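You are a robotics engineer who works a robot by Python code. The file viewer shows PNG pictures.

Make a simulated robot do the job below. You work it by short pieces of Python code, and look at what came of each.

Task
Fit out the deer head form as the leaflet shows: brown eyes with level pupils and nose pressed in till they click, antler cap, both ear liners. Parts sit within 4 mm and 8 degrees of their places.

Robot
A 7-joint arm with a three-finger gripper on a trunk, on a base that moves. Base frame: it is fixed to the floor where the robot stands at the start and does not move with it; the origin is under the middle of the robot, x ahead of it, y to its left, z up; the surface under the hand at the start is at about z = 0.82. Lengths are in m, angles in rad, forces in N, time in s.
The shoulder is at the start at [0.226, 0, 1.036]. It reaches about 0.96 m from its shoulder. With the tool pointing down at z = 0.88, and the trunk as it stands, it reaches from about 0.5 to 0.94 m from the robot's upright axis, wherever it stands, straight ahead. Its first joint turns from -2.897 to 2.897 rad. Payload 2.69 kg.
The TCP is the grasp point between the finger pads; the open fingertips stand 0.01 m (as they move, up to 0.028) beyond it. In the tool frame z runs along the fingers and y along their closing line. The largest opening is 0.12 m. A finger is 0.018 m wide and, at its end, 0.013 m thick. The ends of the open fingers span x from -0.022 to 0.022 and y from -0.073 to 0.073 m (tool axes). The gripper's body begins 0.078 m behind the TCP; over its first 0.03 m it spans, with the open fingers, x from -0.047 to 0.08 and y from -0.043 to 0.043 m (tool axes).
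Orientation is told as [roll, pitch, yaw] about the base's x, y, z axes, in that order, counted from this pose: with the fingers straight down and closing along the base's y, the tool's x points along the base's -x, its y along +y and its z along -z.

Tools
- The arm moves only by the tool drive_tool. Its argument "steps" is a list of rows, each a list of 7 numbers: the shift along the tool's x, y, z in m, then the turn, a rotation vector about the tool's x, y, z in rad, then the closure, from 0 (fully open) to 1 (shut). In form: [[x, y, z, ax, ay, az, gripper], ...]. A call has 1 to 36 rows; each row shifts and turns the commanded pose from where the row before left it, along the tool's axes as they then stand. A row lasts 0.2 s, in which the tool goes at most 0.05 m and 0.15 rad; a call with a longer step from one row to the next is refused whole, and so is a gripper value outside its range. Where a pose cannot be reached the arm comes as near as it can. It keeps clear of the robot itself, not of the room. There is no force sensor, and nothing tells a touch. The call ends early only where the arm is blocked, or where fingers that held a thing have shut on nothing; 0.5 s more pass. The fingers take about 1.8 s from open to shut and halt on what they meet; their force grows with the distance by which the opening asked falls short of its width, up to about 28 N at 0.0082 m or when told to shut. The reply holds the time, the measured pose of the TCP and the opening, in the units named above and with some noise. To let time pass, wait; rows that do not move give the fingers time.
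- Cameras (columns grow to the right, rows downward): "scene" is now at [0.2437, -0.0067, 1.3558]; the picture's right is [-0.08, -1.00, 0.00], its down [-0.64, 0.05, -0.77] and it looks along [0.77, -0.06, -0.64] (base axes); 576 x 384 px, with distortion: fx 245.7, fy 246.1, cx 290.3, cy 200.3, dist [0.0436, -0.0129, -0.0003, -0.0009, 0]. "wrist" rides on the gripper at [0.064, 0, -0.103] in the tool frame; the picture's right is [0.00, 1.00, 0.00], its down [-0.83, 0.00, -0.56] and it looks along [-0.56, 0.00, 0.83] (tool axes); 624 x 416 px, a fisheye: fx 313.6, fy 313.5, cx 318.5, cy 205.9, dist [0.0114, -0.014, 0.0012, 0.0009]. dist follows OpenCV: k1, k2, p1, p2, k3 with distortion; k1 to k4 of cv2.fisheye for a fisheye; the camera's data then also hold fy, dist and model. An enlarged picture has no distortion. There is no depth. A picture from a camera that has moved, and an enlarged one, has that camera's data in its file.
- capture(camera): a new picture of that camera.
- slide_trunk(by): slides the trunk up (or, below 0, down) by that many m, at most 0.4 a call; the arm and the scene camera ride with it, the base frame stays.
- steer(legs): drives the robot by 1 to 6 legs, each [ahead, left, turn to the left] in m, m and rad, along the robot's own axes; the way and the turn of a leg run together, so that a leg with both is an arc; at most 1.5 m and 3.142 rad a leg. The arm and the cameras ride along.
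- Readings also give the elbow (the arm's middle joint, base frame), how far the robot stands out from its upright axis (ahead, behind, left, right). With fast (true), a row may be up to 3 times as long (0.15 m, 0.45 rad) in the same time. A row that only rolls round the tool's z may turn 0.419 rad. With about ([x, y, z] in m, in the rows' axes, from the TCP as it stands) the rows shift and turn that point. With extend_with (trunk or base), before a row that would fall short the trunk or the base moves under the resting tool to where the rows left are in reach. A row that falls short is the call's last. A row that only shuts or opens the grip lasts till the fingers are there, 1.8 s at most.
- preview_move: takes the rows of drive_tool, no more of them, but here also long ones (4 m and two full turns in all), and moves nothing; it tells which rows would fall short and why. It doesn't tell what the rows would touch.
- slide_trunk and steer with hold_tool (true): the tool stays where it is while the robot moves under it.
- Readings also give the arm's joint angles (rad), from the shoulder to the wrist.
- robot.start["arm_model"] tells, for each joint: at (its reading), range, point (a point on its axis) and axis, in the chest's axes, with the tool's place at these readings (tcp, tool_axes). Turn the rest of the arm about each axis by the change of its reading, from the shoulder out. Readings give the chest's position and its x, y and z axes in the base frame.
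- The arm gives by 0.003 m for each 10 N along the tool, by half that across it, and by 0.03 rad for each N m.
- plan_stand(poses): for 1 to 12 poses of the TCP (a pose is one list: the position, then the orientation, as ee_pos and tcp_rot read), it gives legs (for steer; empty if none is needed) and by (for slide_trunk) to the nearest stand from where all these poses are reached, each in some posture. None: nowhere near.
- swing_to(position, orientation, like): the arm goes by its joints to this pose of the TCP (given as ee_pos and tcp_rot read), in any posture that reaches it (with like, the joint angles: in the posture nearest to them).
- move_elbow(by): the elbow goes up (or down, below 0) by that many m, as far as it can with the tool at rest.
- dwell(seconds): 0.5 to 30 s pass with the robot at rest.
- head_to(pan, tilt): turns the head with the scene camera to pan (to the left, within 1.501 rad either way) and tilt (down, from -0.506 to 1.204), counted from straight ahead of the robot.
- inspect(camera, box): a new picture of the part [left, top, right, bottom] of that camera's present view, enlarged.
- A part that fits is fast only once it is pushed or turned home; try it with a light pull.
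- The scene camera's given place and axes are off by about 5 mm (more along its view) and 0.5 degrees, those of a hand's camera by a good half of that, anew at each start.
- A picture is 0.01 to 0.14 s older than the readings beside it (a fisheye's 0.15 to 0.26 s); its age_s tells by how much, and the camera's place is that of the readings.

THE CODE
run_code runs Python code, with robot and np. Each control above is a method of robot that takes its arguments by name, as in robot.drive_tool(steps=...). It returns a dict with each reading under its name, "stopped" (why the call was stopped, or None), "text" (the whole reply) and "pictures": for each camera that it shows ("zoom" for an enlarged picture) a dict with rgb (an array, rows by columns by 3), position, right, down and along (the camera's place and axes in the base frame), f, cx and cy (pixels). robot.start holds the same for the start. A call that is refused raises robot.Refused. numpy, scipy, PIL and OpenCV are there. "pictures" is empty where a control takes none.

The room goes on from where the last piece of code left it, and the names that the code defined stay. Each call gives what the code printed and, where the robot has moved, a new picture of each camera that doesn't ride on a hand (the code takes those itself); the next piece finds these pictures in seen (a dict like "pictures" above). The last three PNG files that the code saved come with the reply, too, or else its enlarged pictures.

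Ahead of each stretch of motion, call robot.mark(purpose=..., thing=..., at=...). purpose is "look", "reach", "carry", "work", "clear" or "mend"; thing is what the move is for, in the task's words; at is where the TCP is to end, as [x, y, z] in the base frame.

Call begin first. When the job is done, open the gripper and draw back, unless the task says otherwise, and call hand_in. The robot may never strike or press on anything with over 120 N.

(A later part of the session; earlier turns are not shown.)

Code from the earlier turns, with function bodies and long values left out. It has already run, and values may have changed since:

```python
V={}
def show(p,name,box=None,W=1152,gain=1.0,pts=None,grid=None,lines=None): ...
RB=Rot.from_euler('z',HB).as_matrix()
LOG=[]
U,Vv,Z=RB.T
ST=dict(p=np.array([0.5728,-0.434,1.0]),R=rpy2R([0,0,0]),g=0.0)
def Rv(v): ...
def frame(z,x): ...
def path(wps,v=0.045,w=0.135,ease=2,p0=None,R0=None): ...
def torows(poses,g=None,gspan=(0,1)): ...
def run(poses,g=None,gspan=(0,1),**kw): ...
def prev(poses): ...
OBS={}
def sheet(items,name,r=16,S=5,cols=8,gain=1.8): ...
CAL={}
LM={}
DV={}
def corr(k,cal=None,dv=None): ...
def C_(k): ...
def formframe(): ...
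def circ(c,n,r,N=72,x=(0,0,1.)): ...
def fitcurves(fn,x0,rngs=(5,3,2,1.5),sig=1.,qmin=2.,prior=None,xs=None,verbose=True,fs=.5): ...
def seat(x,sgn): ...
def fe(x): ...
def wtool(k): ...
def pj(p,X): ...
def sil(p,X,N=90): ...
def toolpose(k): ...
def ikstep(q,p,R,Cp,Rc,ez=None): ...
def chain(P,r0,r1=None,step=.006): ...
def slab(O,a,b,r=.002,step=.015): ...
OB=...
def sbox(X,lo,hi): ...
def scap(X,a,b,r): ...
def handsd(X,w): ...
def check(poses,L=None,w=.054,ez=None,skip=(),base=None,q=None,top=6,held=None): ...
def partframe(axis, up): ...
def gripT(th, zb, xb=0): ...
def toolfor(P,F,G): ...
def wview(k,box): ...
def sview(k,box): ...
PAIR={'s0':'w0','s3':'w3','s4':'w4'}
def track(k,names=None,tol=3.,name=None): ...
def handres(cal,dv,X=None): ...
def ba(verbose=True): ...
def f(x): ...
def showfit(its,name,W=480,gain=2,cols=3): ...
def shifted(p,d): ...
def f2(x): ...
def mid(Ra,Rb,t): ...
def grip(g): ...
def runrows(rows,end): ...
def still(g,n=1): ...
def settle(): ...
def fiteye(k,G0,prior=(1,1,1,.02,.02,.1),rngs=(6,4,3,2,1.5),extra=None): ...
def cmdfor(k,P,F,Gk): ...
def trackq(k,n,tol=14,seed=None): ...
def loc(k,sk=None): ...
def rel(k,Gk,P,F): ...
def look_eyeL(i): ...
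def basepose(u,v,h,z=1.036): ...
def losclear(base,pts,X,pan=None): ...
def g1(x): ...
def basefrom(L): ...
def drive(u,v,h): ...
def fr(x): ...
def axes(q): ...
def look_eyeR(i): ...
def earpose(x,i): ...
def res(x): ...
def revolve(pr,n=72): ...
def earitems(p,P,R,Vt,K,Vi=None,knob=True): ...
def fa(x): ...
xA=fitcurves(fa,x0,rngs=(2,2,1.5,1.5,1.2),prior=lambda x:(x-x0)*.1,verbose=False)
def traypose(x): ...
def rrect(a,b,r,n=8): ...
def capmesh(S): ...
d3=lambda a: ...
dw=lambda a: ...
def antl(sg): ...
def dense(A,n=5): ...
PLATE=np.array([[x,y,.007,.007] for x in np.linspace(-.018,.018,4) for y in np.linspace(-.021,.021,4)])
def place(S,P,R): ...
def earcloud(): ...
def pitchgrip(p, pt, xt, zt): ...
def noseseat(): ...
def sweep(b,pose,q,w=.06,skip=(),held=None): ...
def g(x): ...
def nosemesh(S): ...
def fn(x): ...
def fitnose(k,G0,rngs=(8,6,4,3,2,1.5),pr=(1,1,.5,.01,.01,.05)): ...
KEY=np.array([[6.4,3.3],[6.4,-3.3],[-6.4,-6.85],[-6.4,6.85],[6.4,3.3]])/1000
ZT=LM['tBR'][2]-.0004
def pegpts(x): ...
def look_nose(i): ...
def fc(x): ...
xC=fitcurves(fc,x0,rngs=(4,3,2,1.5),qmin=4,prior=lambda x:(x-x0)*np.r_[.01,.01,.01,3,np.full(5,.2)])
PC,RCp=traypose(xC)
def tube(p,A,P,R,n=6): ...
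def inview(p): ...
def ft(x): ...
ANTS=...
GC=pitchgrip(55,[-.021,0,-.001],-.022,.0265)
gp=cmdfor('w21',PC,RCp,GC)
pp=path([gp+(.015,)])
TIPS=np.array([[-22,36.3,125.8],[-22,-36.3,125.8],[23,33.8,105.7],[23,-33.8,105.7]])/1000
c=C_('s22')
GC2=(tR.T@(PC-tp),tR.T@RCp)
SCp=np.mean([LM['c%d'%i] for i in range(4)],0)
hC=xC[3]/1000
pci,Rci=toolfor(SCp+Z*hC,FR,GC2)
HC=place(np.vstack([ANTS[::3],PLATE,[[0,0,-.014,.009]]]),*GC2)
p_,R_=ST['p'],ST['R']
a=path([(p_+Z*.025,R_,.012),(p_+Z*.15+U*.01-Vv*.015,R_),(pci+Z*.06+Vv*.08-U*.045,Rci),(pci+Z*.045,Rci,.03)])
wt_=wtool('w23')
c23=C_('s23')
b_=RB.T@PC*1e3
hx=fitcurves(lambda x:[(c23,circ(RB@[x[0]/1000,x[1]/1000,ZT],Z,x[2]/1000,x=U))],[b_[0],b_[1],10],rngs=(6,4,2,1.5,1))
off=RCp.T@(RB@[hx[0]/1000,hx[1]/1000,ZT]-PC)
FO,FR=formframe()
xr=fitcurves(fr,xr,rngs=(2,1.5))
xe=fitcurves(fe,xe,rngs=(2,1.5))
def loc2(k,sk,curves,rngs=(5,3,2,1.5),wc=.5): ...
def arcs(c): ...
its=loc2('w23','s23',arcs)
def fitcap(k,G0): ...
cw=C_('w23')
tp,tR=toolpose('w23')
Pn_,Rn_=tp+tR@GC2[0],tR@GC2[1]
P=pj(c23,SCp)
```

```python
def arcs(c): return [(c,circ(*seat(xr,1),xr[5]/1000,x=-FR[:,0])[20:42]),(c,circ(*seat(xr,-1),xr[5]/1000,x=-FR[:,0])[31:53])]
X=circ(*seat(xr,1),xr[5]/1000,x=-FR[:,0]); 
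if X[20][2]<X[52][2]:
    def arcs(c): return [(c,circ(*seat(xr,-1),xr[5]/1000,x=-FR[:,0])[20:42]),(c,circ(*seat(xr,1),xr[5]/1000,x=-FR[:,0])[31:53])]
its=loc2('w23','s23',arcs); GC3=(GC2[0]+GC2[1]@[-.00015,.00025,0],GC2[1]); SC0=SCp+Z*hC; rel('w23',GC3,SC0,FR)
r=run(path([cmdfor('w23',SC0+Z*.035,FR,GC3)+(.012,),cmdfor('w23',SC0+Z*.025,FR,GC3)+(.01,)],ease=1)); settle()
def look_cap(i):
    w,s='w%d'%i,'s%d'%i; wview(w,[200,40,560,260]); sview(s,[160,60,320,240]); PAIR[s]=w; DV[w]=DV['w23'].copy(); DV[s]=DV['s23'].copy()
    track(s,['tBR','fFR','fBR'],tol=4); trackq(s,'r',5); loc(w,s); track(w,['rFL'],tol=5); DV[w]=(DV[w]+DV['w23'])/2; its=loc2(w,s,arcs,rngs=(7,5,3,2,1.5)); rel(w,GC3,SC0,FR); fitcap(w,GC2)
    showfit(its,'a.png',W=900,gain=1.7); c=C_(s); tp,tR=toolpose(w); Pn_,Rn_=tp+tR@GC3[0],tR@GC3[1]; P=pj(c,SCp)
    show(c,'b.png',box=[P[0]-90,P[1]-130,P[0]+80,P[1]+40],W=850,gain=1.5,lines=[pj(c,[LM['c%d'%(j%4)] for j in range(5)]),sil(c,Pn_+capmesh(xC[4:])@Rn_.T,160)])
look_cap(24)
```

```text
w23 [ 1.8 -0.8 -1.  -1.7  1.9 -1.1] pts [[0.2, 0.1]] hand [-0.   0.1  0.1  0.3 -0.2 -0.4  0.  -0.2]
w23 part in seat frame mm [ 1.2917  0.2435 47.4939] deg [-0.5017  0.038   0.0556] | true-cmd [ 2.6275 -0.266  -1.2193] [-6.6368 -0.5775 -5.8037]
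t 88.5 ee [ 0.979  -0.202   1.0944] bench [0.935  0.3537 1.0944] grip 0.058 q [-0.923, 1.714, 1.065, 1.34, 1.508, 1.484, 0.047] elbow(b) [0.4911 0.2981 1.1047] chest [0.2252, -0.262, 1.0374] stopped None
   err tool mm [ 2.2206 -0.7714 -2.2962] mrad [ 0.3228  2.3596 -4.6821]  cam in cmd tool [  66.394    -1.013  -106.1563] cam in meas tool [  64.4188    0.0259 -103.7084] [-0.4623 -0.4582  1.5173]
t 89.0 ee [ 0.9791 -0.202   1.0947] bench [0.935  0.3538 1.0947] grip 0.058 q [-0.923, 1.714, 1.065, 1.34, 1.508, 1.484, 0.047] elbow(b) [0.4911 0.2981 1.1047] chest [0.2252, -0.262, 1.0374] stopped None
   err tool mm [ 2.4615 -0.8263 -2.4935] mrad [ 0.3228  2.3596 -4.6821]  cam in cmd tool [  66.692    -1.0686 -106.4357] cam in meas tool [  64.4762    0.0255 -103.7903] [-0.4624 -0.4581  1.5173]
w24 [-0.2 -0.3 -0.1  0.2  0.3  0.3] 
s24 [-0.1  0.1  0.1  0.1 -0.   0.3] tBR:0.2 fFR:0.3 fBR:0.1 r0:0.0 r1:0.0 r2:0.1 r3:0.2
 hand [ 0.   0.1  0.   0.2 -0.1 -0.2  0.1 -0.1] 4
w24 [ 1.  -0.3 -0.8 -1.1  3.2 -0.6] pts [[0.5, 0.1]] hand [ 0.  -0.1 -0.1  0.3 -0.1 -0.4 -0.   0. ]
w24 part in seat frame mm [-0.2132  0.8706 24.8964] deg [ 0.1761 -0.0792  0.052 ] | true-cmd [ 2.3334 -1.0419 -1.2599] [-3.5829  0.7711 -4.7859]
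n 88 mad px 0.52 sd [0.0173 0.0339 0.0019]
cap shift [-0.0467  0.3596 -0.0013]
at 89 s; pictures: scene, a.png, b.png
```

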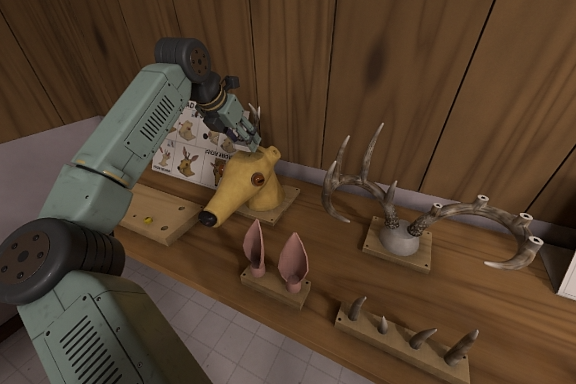

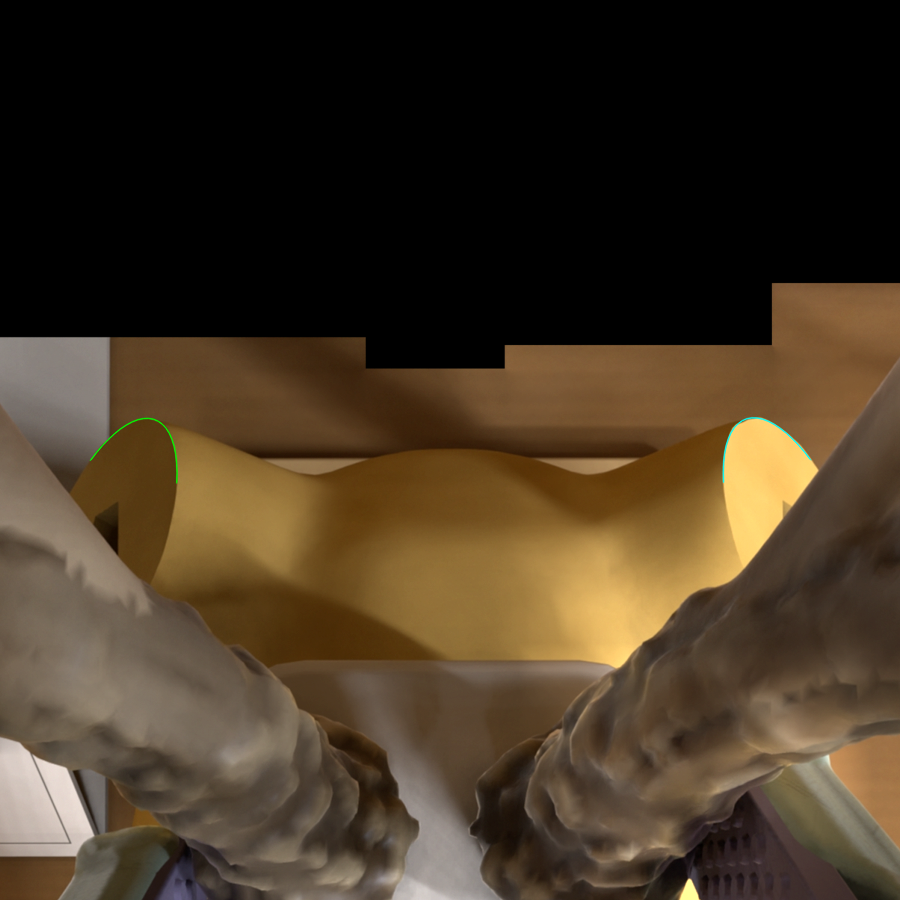

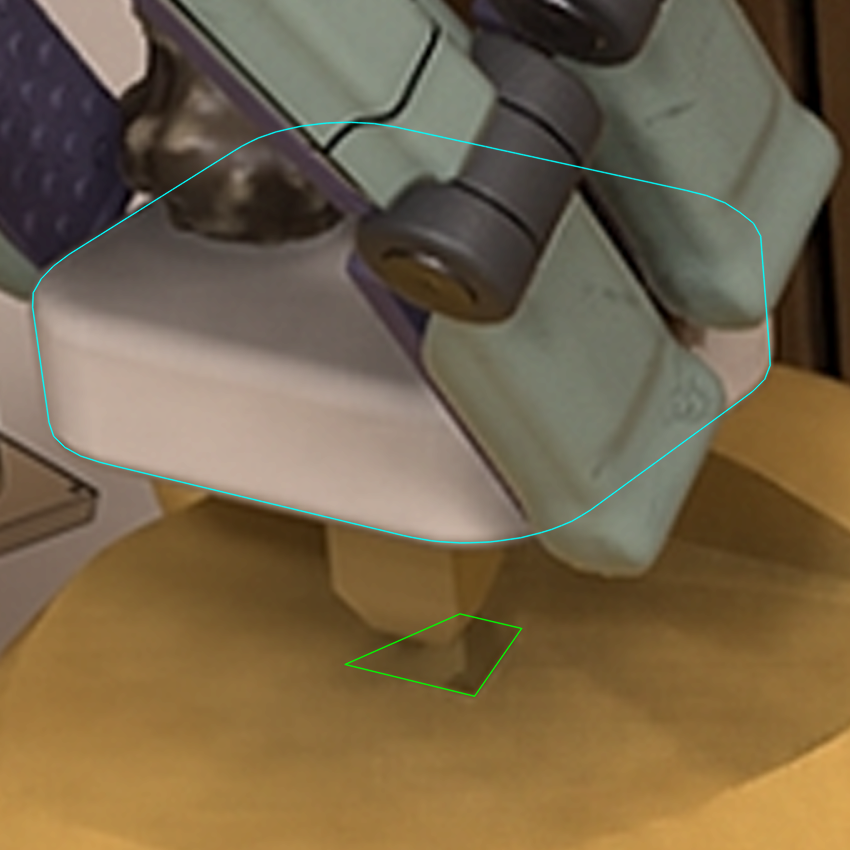

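```python
robot.mark(purpose='work',thing='antler cap',at=toolfor(SC0,FR,GC3)[0].tolist())
e0=(np.array(LOG[-1]['ee_pos'])-ST['p'])@Z
r=run(path([cmdfor('w24',SC0+Z*.021,FR,GC3)+(.004,),cmdfor('w24',SC0+Z*.011,FR,GC3)+(.004,)],ease=0))
lag=(np.array(r['ee_pos'])-ST['p'])@Z-e0; print('lag',lag)
if lag<.004:
    r=run(path([cmdfor('w24',SC0-Z*.005,FR,GC3)+(.004,)],ease=0)); e1=np.array(r['ee_pos']); lag=(e1-ST['p'])@Z-e0; print('lag',lag)
settle(); look_cap(25)
```

```text
t 90.2 ee [ 0.9784 -0.2019  1.0804] bench [0.9344 0.3535 1.0804] grip 0.058 q [-0.934, 1.693, 1.077, 1.37, 1.52, 1.468, 0.038] elbow(b) [0.4894 0.2995 1.0957] chest [0.2252, -0.262, 1.0373] stopped None
   err tool mm [ 1.4651 -1.281  -2.6684] mrad [ 3.3761  3.71   -3.6645]  cam in cmd tool [  65.4277   -1.0222 -106.1777] cam in meas tool [  64.3455    0.1449 -103.272 ] [-0.4642 -0.4594  1.5165]
lag -0.0004267284123677939
t 91.4 ee [ 0.9786 -0.2018  1.0689] bench [0.9345 0.3537 1.0689] grip 0.058 q [-0.942, 1.672, 1.087, 1.388, 1.524, 1.454, 0.042] elbow(b) [0.4874 0.3001 1.0917] chest [0.2248, -0.2621, 1.0376] stopped None
   err tool mm [ 4.1281 -1.4874 -6.2968] mrad [-4.1918  6.7237 -2.8316]  cam in cmd tool [  69.3096   -1.1795 -110.0554] cam in meas tool [  65.8759    0.9274 -103.3154] [-0.4639 -0.4605  1.5171]
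lag 0.0040732715876319325
t 91.9 ee [ 0.9786 -0.2018  1.0689] bench [0.9345 0.3537 1.0689] grip 0.058 q [-0.942, 1.672, 1.087, 1.386, 1.524, 1.454, 0.042] elbow(b) [0.4874 0.3001 1.0917] chest [0.2255, -0.2625, 1.0379] stopped None
   err tool mm [ 4.1281 -1.4874 -6.2968] mrad [-5.3386  6.7255 -1.1931]  cam in cmd tool [  69.3096   -1.1795 -110.0554] cam in meas tool [  65.8771    0.9388 -103.3145] [-0.4633 -0.4611  1.5158]
w25 [-0.1 -0.5 -0.1  0.1  0.3  0.3] 
s25 [-0.   0.1  0.   0.1 -0.1  0.4] tBR:0.2 fFR:0.2 fBR:0.1 r0:0.0 r1:0.1 r2:0.1 r3:0.1
 hand [-0.   0.1  0.1  0.2 -0.1 -0.2  0.  -0.1] 4
w25 [ 0.5 -0.5 -0.5 -0.7  1.5 -0.1] pts  hand [ 0.   0.   0.1  0.3 -0.1 -0.3  0.  -0. ]
w25 part in seat frame mm [-0.3801 -0.2244 -0.0086] deg [-0.035  -0.1989 -0.2562] | true-cmd [ 4.7457 -0.9201 -5.594 ] [-6.6065  4.252  -1.4452]
n 87 mad px 0.49 sd [0.0162 0.0321 0.0014]
cap shift [-0.0546  0.3493 -0.001 ]
at 92 s; pictures: scene, a.png, b.png
```

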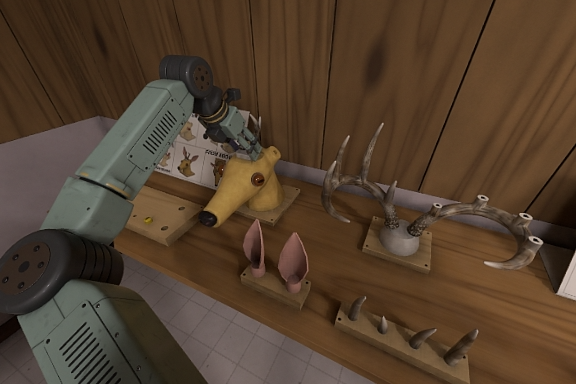

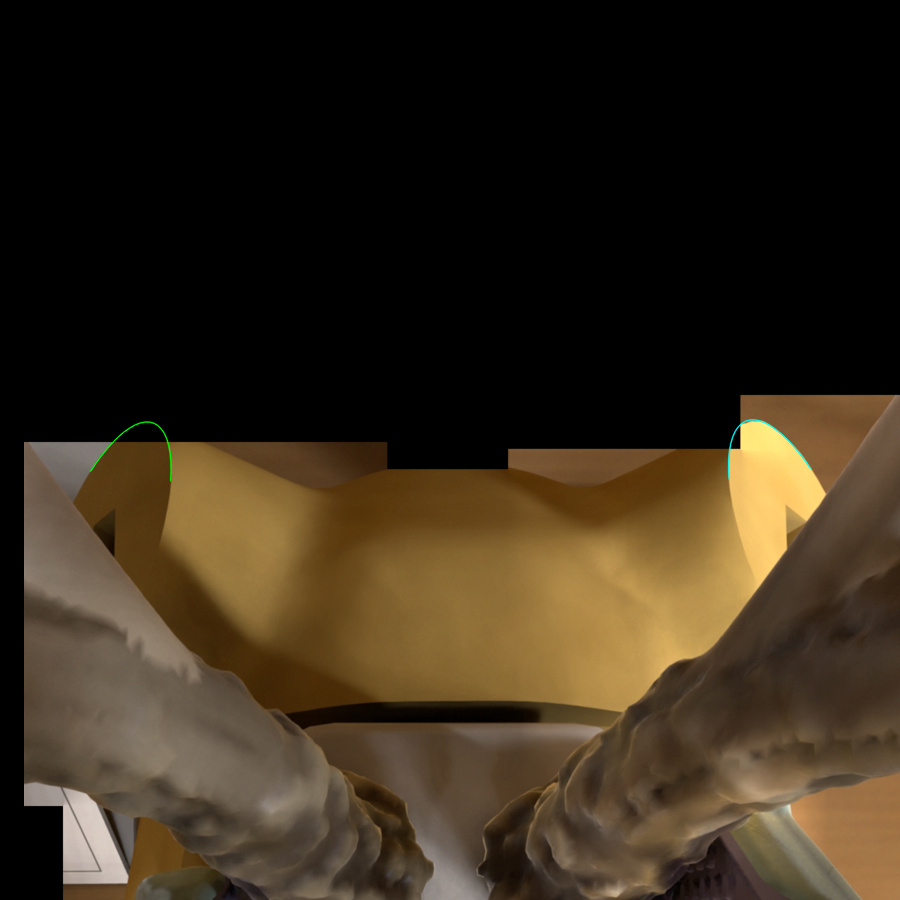

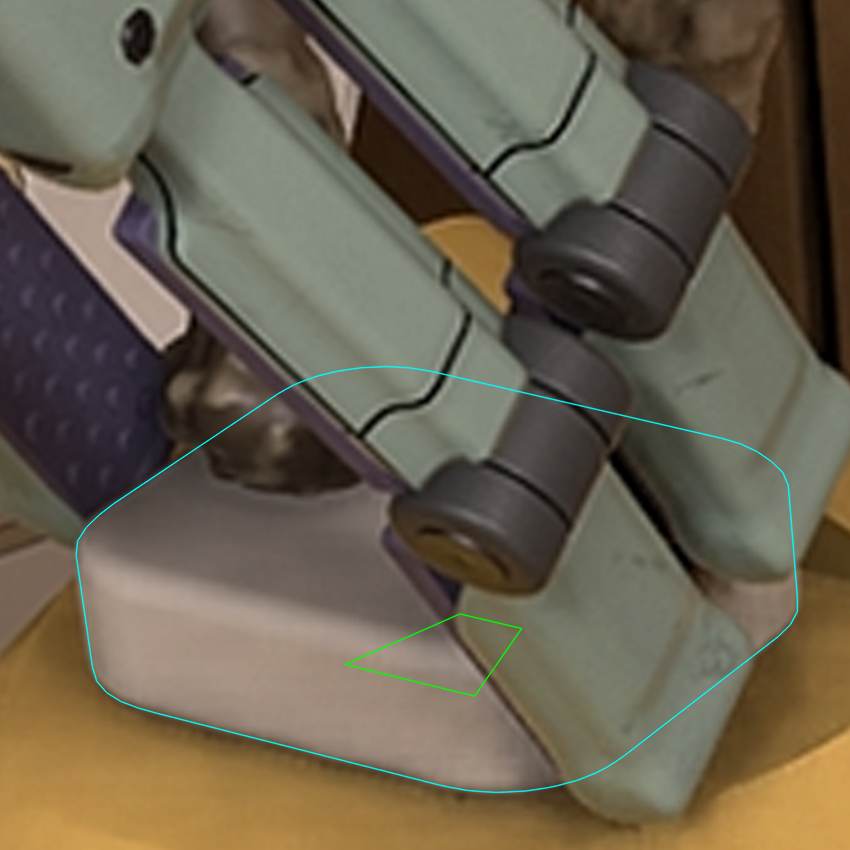

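```python
r=run(path([cmdfor('w24',SC0+Z*.002,FR,GC3)+(.004,)],ease=0)); print('moved under pull',(np.array(r['ee_pos'])-e1)@Z); settle(); look_cap(26)
```

```text
t 92.7 ee [ 0.9788 -0.2016  1.0721] bench [0.9346 0.3539 1.0721] grip 0.058 q [-0.937, 1.681, 1.084, 1.375, 1.518, 1.463, 0.045] elbow(b) [0.4868 0.2995 1.0948] chest [0.2259, -0.2625, 1.0377] stopped None
   err tool mm [ 2.0112 -1.75   -3.1394] mrad [-6.7733 -1.2734 -2.0105]  cam in cmd tool [  66.8514   -2.0435 -106.0366] cam in meas tool [  64.709     0.534  -102.9789] [-0.4613 -0.4586  1.5164]
moved under pull 0.0032000000000000917
t 93.2 ee [ 0.979  -0.2017  1.0716] bench [0.9348 0.354  1.0716] grip 0.058 q [-0.937, 1.679, 1.086, 1.377, 1.518, 1.461, 0.045] elbow(b) [0.4868 0.2995 1.0948] chest [0.226, -0.2625, 1.0377] stopped None
   err tool mm [ 1.9086 -1.7697 -2.6017] mrad [-6.7713  0.7266 -2.0093]  cam in cmd tool [  66.6356   -2.0949 -105.5775] cam in meas tool [  64.8017    0.5021 -102.9281] [-0.4625 -0.4603  1.516 ]
w26 [-0.2 -0.6 -0.2  0.4  0.2  0.4] 
s26 [-0.   0.1  0.   0.1 -0.   0.3] tBR:0.2 fFR:0.3 fBR:0.1 r0:0.0 r1:0.1 r2:0.1 r3:0.1
 hand [-0.   0.1  0.   0.2 -0.1 -0.2  0.  -0.1] 4
w26 [ 0.6 -0.6 -0.6 -0.2  1.5 -1.1] pts  hand [ 0.   0.   0.   0.3 -0.1 -0.3  0.1 -0. ]
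w26 part in seat frame mm [-0.0716 -0.2782  2.0996] deg [-0.0956  0.1107 -0.354 ] | true-cmd [ 2.4039 -0.9186 -1.3784] [-8.497  -1.1391 -0.6773]
n 87 mad px 0.51 sd [0.0168 0.0341 0.0015]
cap shift [-0.0515  0.3461 -0.001 ]
at 93 s; pictures: scene, a.png, b.png
```

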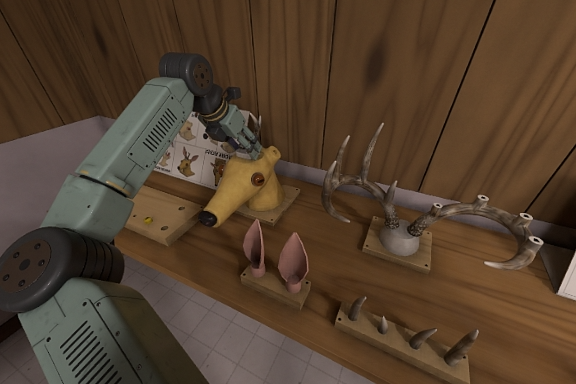

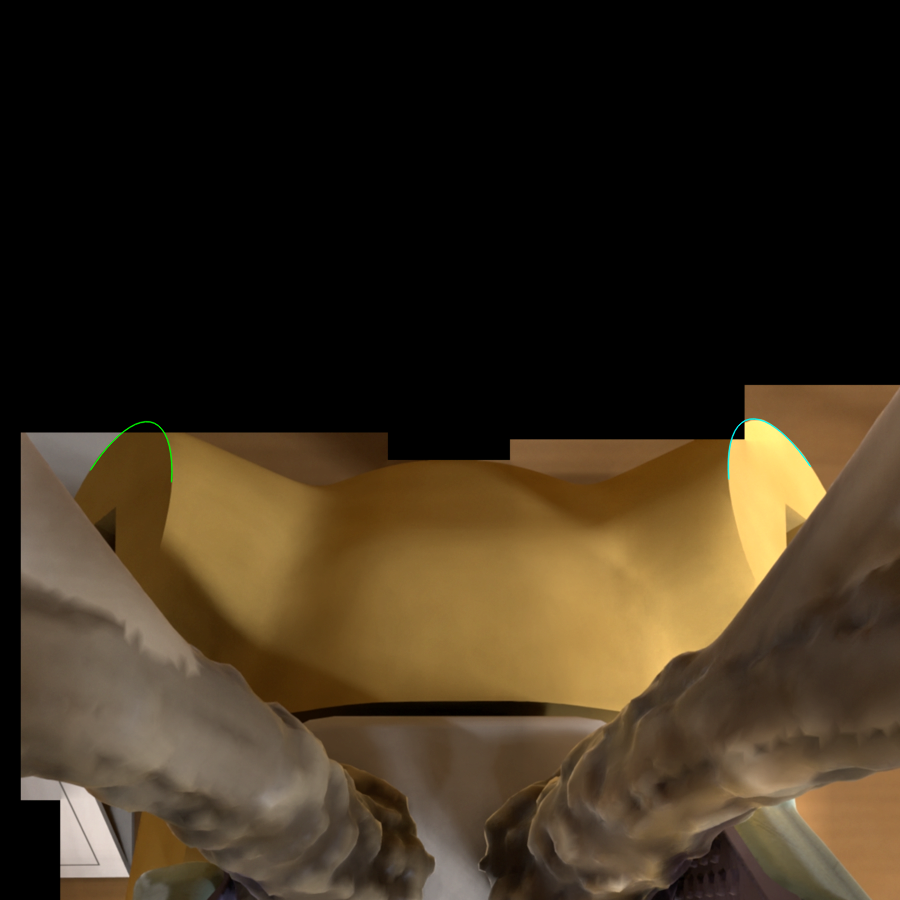

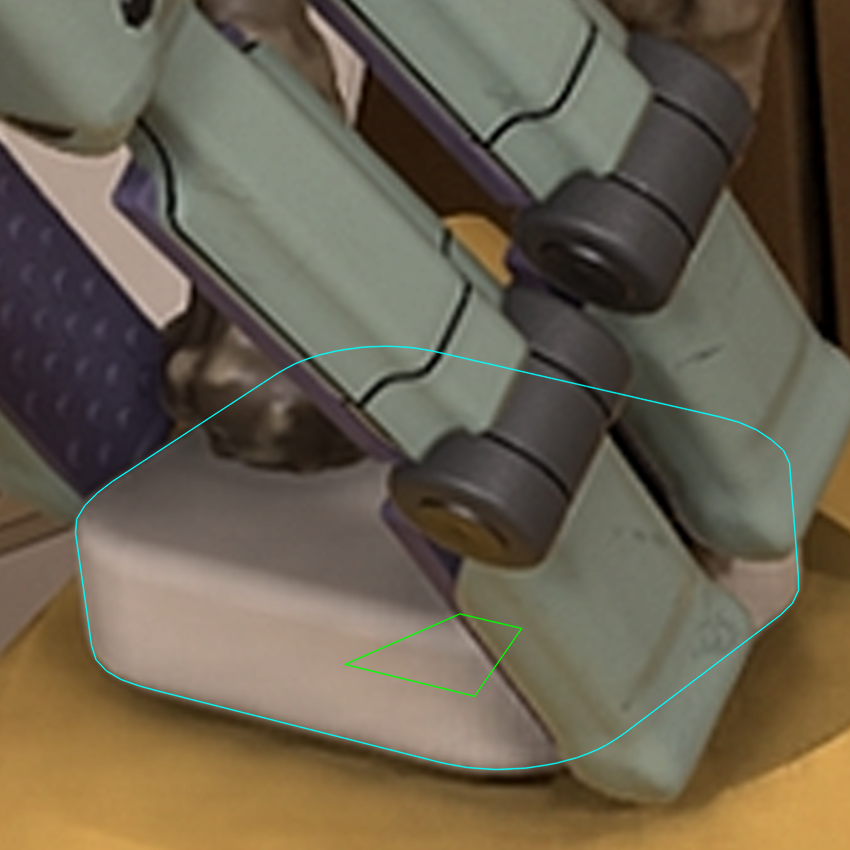

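```python
r=run(path([cmdfor('w24',SC0+Z*.023,FR,GC3)+(.008,)],ease=0))
r=run(path([cmdfor('w24',SC0+Z*.012,FR,GC3)+(.004,)],ease=0)); lag=(np.array(r['ee_pos'])-ST['p'])@Z-e0; print('lag',lag)
if lag<.004:
    r=run(path([cmdfor('w24',SC0-Z*.0085,FR,GC3)+(.0045,)],ease=0)); e1=np.array(r['ee_pos']); print('lag',(e1-ST['p'])@Z-e0)
settle(); look_cap(27)
```

```text
t 94.2 ee [ 0.9773 -0.2024  1.0932] bench [0.9337 0.3525 1.0932] grip 0.058 q [-0.916, 1.703, 1.052, 1.337, 1.515, 1.497, 0.054] elbow(b) [0.4937 0.2985 1.1011] chest [0.2264, -0.2637, 1.0378] stopped None
   err tool mm [ 1.376  -0.2761 -3.7086] mrad [-6.7733 -1.2734 -2.0105]  cam in cmd tool [  66.4555   -1.1301 -105.7066] cam in meas tool [  64.9505   -0.0321 -102.0838] [-0.4618 -0.4622  1.5169]
t 95.0 ee [ 0.9783 -0.2028  1.0812] bench [0.9348 0.3527 1.0812] grip 0.058 q [-0.925, 1.686, 1.065, 1.36, 1.525, 1.484, 0.047] elbow(b) [0.4916 0.2993 1.0944] chest [0.2263, -0.2636, 1.0378] stopped None
   err tool mm [ 1.6753 -0.4646 -2.2821] mrad [-4.7733 -1.2754 -2.0093]  cam in cmd tool [  65.9884   -1.1393 -105.6659] cam in meas tool [  64.1819   -0.0519 -103.4674] [-0.4627 -0.4603  1.5179]
lag -0.0006267284123679939
t 96.2 ee [ 0.9777 -0.2019  1.0691] bench [0.9338 0.3531 1.0691] grip 0.058 q [-0.939, 1.662, 1.075, 1.389, 1.538, 1.459, 0.042] elbow(b) [0.4843 0.3023 1.0889] chest [0.2247, -0.2634, 1.0379] stopped None
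   err tool mm [ 5.6578 -0.9375 -9.7418] mrad [-6.3368  9.7261 -1.1902]  cam in cmd tool [  69.9096   -1.3808 -114.0214] cam in meas tool [  65.2631    0.2926 -103.6503] [-0.4624 -0.4588  1.5151]
lag 0.007773271587631969
t 96.7 ee [ 0.9776 -0.2019  1.0691] bench [0.9337 0.353  1.0691] grip 0.058 q [-0.941, 1.66, 1.073, 1.391, 1.538, 1.457, 0.042] elbow(b) [0.4848 0.3044 1.0859] chest [0.2247, -0.2634, 1.0376] stopped None
   err tool mm [ 5.5883 -0.8844 -9.7903] mrad [-5.335  12.7255 -1.1971]  cam in cmd tool [  69.7115   -0.6385 -114.1622] cam in meas tool [  65.4454    0.878  -103.5445] [-0.4633 -0.4605  1.5172]
w27 [-0.1 -0.6 -0.3  0.2  0.2  0.6] 
s27 [-0.1  0.1  0.1  0.2 -0.1  0.3] tBR:0.2 fFR:0.2 fBR:0.1 r0:0.0 r1:0.1 r2:0.1 r3:0.1
 hand [-0.1  0.1  0.1  0.1 -0.2 -0.1  0.1 -0.1] 4
w27 [ 1.4 -0.5 -1.  -0.6  1.6 -0.2] pts  hand [ 0.   0.1  0.1  0.3 -0.1 -0.3  0.  -0. ]
w27 part in seat frame mm [-0.0686 -0.3597 -0.0296] deg [-0.0118 -0.5959 -0.306 ] | true-cmd [ 6.7371 -0.8001 -8.2988] [-6.7078 11.1767 -0.4616]
n 88 mad px 0.22 sd [0.0043 0.0143 0.0004]
cap shift [-0.0819  0.3727 -0.0013]
at 97 s; pictures: scene, a.png, b.png
```

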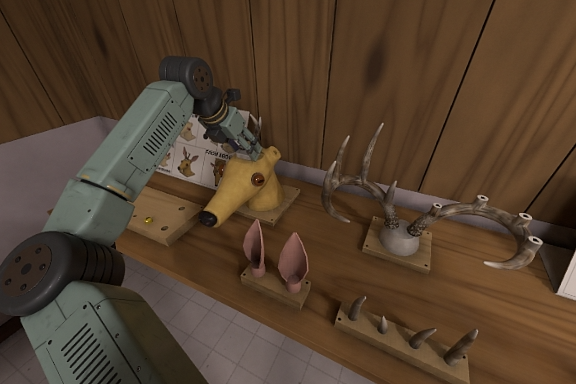

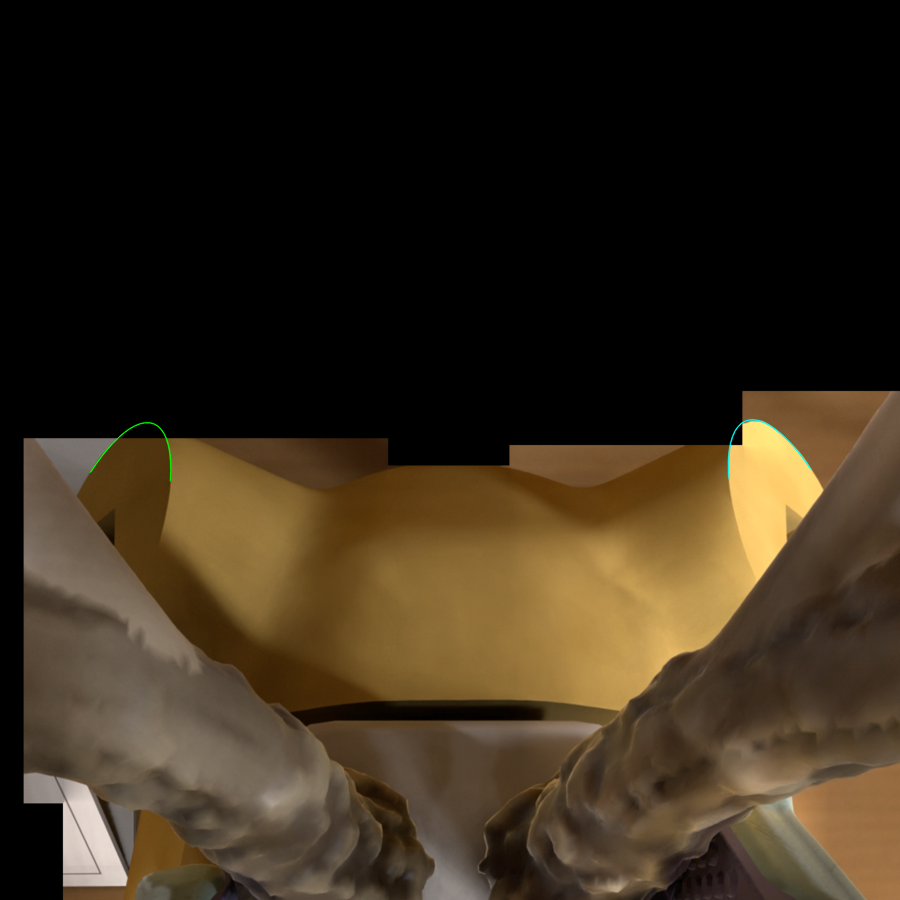

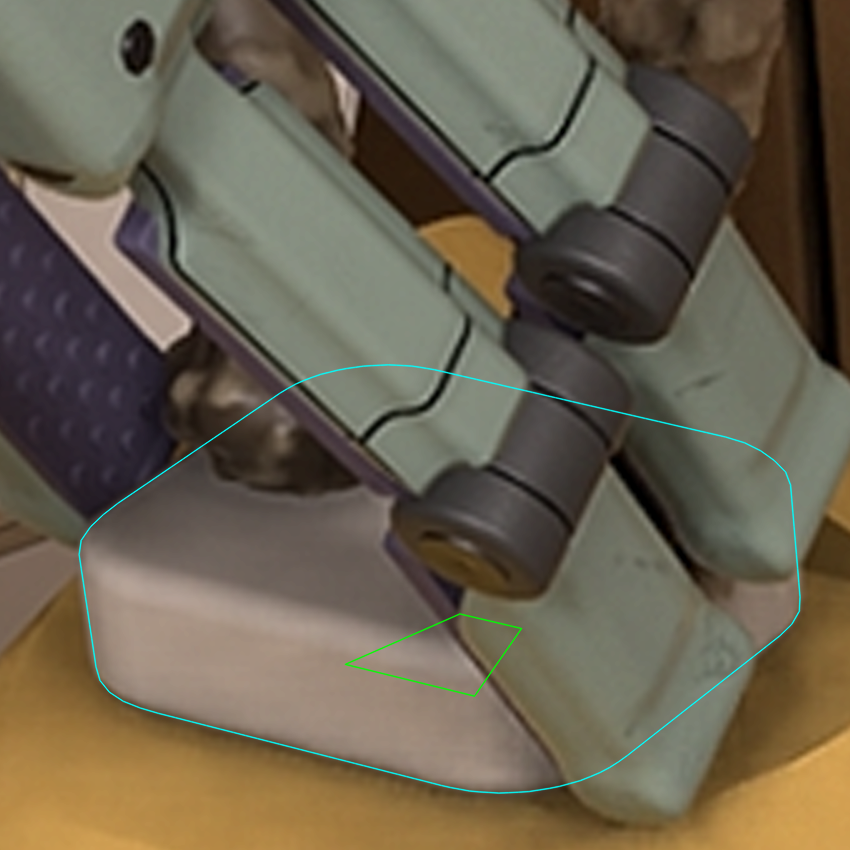

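```python
c2,c3,c12,c17=[C_(k) for k in('s2','s3','s12','s17')]; ZE=LM['eL'][2]-.0002
PK2=[(i,p) for i in(0,1) for p in(c2,c3,c12,c17)]
def fa(x): return sum([earitems(p,*earpose(x,i),x[6:24].reshape(6,3),x[24:30]) for i,p in PK2],[])
x0=xA[:30].copy(); xA=fitcurves(fa,x0,rngs=(2,1.5,1.2,1),prior=lambda x:(x-x0)*.1,verbose=False); print(xA[:6]);print(xA[6:24].reshape(6,3),xA[24:30])
PA,RA=earpose(xA,0); PBb,RBb=earpose(xA,1); EV=xA[6:24].reshape(6,3)/1000; EARS=earcloud()
OB['earL']=place(EARS,PA,RA); OB['earR']=place(EARS,PBb,RBb); OB['cap']=place(np.vstack([ANTS,PLATE]),SC0,FR)
def earseat(n):
    P,nn=seat(xr,1 if n=='l' else -1); Qd=np.array([LM[n+str(i)] for i in range(4)]); lat=(Qd[3]-Qd[2])*.8+(Qd[0]-Qd[1])*.2; b1=np.cross(lat,nn); b2=(Qd[0]+Qd[1]-Qd[2]-Qd[3])/2; b1*=np.sign(b1@b2)
    F=frame(nn,b1/np.linalg.norm(b1)+b2/np.linalg.norm(b2)); print(n,RB.T@F[:,0],((Qd-P)@F*1e3).round(2).tolist()); return P,F
ELp,FEL=earseat('l'); ERp,FER=earseat('r')
OB['stubs']=np.array([np.r_[P-F[:,2]*d,.021] for P,F in[(ELp,FEL),(ERp,FER)] for d in(.021,.03)])
def earplan(p,b,top=4):
    GE=pitchgrip(p,EV[2]*[1,0,1],-.0017,.010); B=basepose(*b); HEa=place(np.vstack([EARS[::4],[[0,0,-.014,.008]]]),*GE); q=LOG[-1]['joint angles']
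    B0=(np.array(LOG[-1]['chest position']),np.array(LOG[-1]['chest axes']).T)
    cur=(ST['p']-ST['R'][:,2]*.06-U*.06,ST['R']); D=B[1]@B0[1].T; cur=(B[0]+D@(cur[0]-B0[0]),D@cur[1]); print('after drive',RB.T@cur[0])
    for nm,(P,R),(S_,F) in [('earR',(PBb,RBb),(ERp,FER)),('earL',(PA,RA),(ELp,FEL))]:
        g_=toolfor(P,R,GE); i_=toolfor(S_,F,GE); sk=['earR'] if nm=='earL' else []
        q=check(path([(g_[0]-g_[1][:,2]*.05,g_[1]),g_],p0=cur[0],R0=cur[1]),base=B,q=q,w=.085,top=top,skip=sk)
        q=check(path([(g_[0]+Z*.03,g_[1]),(g_[0]+Z*.13,mid(g_[1],i_[1],.2)),(i_[0]+F[:,2]*.045,i_[1]),i_],p0=g_[0],R0=g_[1]),base=B,q=q,w=.085,top=top,skip=sk+[nm]); print('   los',losclear(B,check.pts,S_,-.05))
        cur=(i_[0]-i_[1][:,2]*.05,i_[1])
for p,b in [(25,(0,.25,0)),(30,(.02,.24,0))]: print(p,b); earplan(p,b)
```

```text
[739.8553 197.6651 -13.96   741.4526 101.6399  20.9352]
[[ -6.7666  14.2751  25.6792]
 [-13.1896  23.6515  50.0371]
 [-12.2521  32.5443  80.0457]
 [ -1.9133  28.3006 110.0108]
 [  8.9558  16.0906 138.0869]
 [ 14.6636   3.5535 159.8144]] [17.9466 17.9652 17.7621 14.4782 28.1936  0.107 ]
l [ 0.9878 -0.0943 -0.1237] [[7.01, 3.49, 0.12], [6.98, -3.61, 0.13], [-6.61, -7.32, -0.09], [-6.75, 7.43, 0.06]]
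r [ 0.984   0.1329 -0.1188] [[7.38, -3.52, -0.15], [7.52, 3.65, -0.19], [-6.82, 7.33, 0.0], [-6.84, -7.31, 0.02]]
25 (0, 0.25, 0)
after drive [0.7956 0.3863 1.1049]
 ik err 0.0000 lim 0.04 q [-0.42  1.95  1.76  2.24  2.32  1.86 -2.16] elbow [0.548 0.357 1.163] wrist [0.523 0.018 1.038]
   earR/thumb 9@18, earR/fingers 10@19, earL/thumb 12@19, earL/fingers 49@5
 ik err 0.0000 lim 0.00 q [-0.47  2.04  1.77  1.29  2.21  1.23 -0.61] elbow [0.532 0.367 1.191] wrist [0.815 0.142 1.193]
   rack/fingers 7@11, earL/thumb 12@0, cap/thumb 36@17, rack/body 43@12
   los -0.04486097014866271
 ik err 0.0526 lim 0.00 q [-1.28  1.61  1.58  2.52  2.64  1.04 -1.35] elbow [0.365 0.584 1.051] wrist [0.513 0.254 1.038]
   earL/fingers 2@7, earL/thumb 10@17, cap/thumb 35@1, rack/fingers 39@0
 ik err 0.0000 lim 0.04 q [-0.91  1.61  1.1   0.92  1.31  0.93 -0.32] elbow [0.473 0.514 1.066] wrist [0.808 0.558 1.194]
   cap/fingers -9@14, cap/thumb 42@12, form/thumb 47@11, estand/fingers 54@0
   los 0.14556075973049526
30 (0.02, 0.24, 0)
after drive [0.8156 0.3763 1.1049]
 ik err 0.0000 lim 0.09 q [-0.48  2.01  1.71  2.29  2.19  1.79 -2.18] elbow [0.554 0.359 1.185] wrist [0.532 0.022 1.057]
   earR/thumb 9@17, earR/fingers 10@18, earL/thumb 12@18, earL/fingers 43@4
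 ik err 0.0000 lim 0.00 q [-0.49  2.05  1.74  1.3   2.15  1.33 -0.58] elbow [0.548 0.36  1.196] wrist [0.828 0.13  1.205]
   rack/fingers 7@11, earL/thumb 12@0, cap/thumb 38@17, rack/body 42@12
   los -0.037692844862094954
 ik err 0.0597 lim 0.00 q [-1.32  1.6   1.5   2.55  2.46  1.09 -1.24] elbow [0.37  0.58  1.047] wrist [0.523 0.252 1.057]
   earL/fingers 5@7, earL/thumb 10@17, cap/thumb 37@1, rack/fingers 38@0
 ik err 0.0000 lim 0.01 q [-0.9   1.61  1.02  0.86  1.32  1.08 -0.27] elbow [0.494 0.502 1.067] wrist [0.821 0.57  1.207]
   cap/fingers -9@14, cap/thumb 41@12, form/thumb 47@11, estand/fingers 54@0
   los 0.15241424427937383
at 97 s; pictures: none, as the robot has not moved
```

```python
GE=pitchgrip(25,EV[2]*[1,0,1],-.0017,.010); HEa=place(np.vstack([EARS[::3],[[0,0,-.014,.008]]]),*GE)
gA=toolfor(PA,RA,GE); iR=toolfor(ERp,FER,GE)
rl=cmdfor('w24',SC0-Z*.0005,FR,GC3); pc=rl[0]-rl[1][:,2]*.035-U*.015
a=path([(pc,rl[1],.02),(RB@[.73,.27,1.075],mid(rl[1],gA[1],.5)),(gA[0]-gA[1][:,2]*.06,gA[1])],p0=rl[0],R0=rl[1]); q=check(a,w=.078); prev([(ST['p'],ST['R'])]+a)
q=check(path([gA+(.015,)],p0=a[-1][0],R0=a[-1][1]),q=q,w=.082)
WPe=lambda g:[(g[0]+Z*.028,g[1],.012),(g[0]+Z*.12+U*.03,mid(g[1],iR[1],.15)),(iR[0]+FER[:,2]*.05-U*.09+Vv*.005,mid(g[1],iR[1],.75)),(iR[0]+FER[:,2]*.045,iR[1],.03)]
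b=path(WPe(gA),p0=gA[0],R0=gA[1]); q=check(b,q=q,w=.065,skip=['earL','estand','bench'],held=HEa); check(path([iR+(.01,)],p0=b[-1][0],R0=iR[1]),q=q,w=.085,skip=['earL']); print(losclear((np.array(LOG[-1]['chest position']),np.array(LOG[-1]['chest axes']).T),check.pts,ERp,-.05))
```

```text
ik err 0.0000 lim 0.15 q [-1.82  0.74  1.    2.41  1.38  1.46  0.36] elbow [0.259 0.153 0.785] wrist [0.46  0.267 1.063]
   cap/fingers 8@2, form/fingers 9@0, cap/thumb 10@0, form/thumb 13@0, cap/cam 21@0, cap/body 22@1
14 rows; every row is in reach
 ik err 0.0000 lim 0.15 q [-1.73  0.7   1.11  2.42  1.56  1.39  0.33] elbow [0.287 0.157 0.773] wrist [0.513 0.254 1.038]
   earL/fingers 8@5, earL/thumb 8@4, earR/fingers 13@6, estand/fingers 54@6, estand/thumb 67@6, nose/thumb 68@6
 ik err 0.0000 lim 0.15 q [-0.82  1.73  1.18  1.9   2.29  1.29 -0.22] elbow [0.529 0.285 1.107] wrist [0.823 0.112 1.225]
   earR/fingers 22@3, stubs/held 23@14, eyes/held 32@10, form/held 37@14, rack/fingers 40@15, earR/held 41@0
 ik err 0.0000 lim 0.44 q [-0.89  1.66  1.22  1.93  2.33  1.23 -0.2 ] elbow [0.507 0.296 1.083] wrist [0.815 0.142 1.193]
   rack/fingers 32@0, cap/thumb 36@7, rack/body 48@0, cap/body 61@7, rack/cam 62@5, rack/ring 64@3
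-0.03622056517428799
at 97 s; pictures: scene
```

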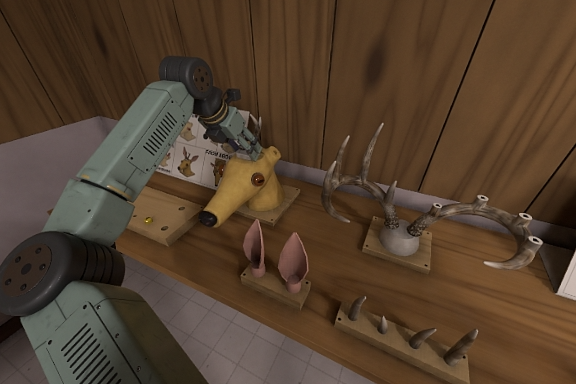

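```python
robot.mark(purpose='clear',thing='antler cap',at=pc.tolist())
r0=torows(path([rl+(.005,)],ease=0)); ST['g']=.345; n=int(np.argmin([np.linalg.norm(p-pc) for p,_ in a])); rows=torows(a,g=.305,gspan=(.3,.4))
r=runrows(r0+still(.345)+rows[:n],a[n])
robot.mark(purpose='reach',thing='ear liner',at=gA[0].tolist())
r=runrows(rows[n:],a[-1]); settle()
wview('w28',[130,0,520,370]); sview('s28',[140,90,330,320]); PAIR['s28']='w28'
its=track('s28',['tBR','fFR','fBR','eL','eR'],tol=4)+trackq('s28','r',5); loc('w28','s28'); its+=track('w28',['eL','eR','fFR','fBR','rFL'],tol=7); loc('w28','s28'); sheet(its,'c.png')
rel('w28',GE,PA,RA); cw=C_('w28'); Vt,Kn=xA[6:24].reshape(6,3),xA[24:30]
show(V['w28'],'a.png',gain=1.7,grid=200,lines=[pj(cw,i[1]) for i in earitems(cw,PA,RA,Vt,Kn)]); c=C_('s28'); show(V['s28'],'b.png',gain=1.6,grid=100,W=1000,lines=[sil(c,SC0+capmesh(xC[4:])@FR.T,160)],pts=pj(c,SC0+TIPS@FR.T))
```

```text
t 99.0 ee [ 0.9414 -0.1818  1.0968] bench [0.8924 0.3506 1.0968] grip 0.0783 q [-1.028, 1.686, 1.019, 1.471, 1.482, 1.515, 0.019] elbow(b) [0.4531 0.3049 1.0978] chest [0.2266, -0.2624, 1.0382] stopped None
   err tool mm [ 2.0222 -1.1314 -1.4358] mrad [-1.8785  4.6205 -5.4212]  cam in cmd tool [  66.5136    0.2658 -105.0928] cam in meas tool [  64.9606    1.9425 -103.3548] [-0.4644 -0.4592  1.5166]
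t 101.2 ee [ 0.6797 -0.1762  0.9673] bench [0.6684 0.2152 0.9673] grip 0.0836 q [-1.813, 0.737, 0.988, 2.419, 1.381, 1.459, 0.351] elbow(b) [0.2622 0.1527 0.7855] chest [0.2264, -0.2617, 1.0392] stopped None
   err tool mm [ 3.7584  0.2188 -0.2381] mrad [-2.4566  5.5495 -3.0043]  cam in cmd tool [  67.7318    1.735  -104.8724] cam in meas tool [  64.5479    1.966  -104.2735] [-0.4592 -0.4617  1.516 ]
t 101.7 ee [ 0.6798 -0.176   0.9676] bench [0.6684 0.2154 0.9676] grip 0.0836 q [-1.81, 0.742, 0.986, 2.417, 1.379, 1.461, 0.346] elbow(b) [0.2611 0.1557 0.7866] chest [0.2263, -0.2617, 1.0392] stopped None
   err tool mm [ 3.9983  0.0083 -0.4334] mrad [-1.9347 -0.4304 -5.1658]  cam in cmd tool [  68.3173    0.2981 -104.09  ] cam in meas tool [  64.2715    0.8224 -103.6832] [-0.4617 -0.4603  1.5152]
w28 [0. 0. 0. 0. 0. 0.] 
s28 [0.1 0.  0.1 0.2 0.  0.4] tBR:0.3 fFR:0.1 fBR:0.1 eR:0.1 r0:0.1 r1:0.1 r2:0.2 r3:0.1
 hand [ 0.   0.1  0.1  0.3 -0.1 -0.3  0.  -0. ] 0
w28 [ 0.4 -1.3  0.4  0.3 -0.6 -1.7] eL:0.4 fFR:0.2 fBR:0.3 rFL:0.4
s28 [0.1 0.  0.1 0.2 0.  0.4] tBR:0.3 fFR:0.1 fBR:0.1 eR:0.1 r0:0.1 r1:0.1 r2:0.2 r3:0.1
 hand [ 0.   0.1  0.1  0.3 -0.1 -0.3  0.  -0. ] 0
w28 part in seat frame mm [-52.3555  -1.1779  29.7373] deg [-0.25    0.0064 -0.0534] | true-cmd [ 4.8301  0.7843 -0.0095] [-2.689  -0.1113 -3.56  ]
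at 102 s; pictures: scene, c.png, a.png, b.png
```

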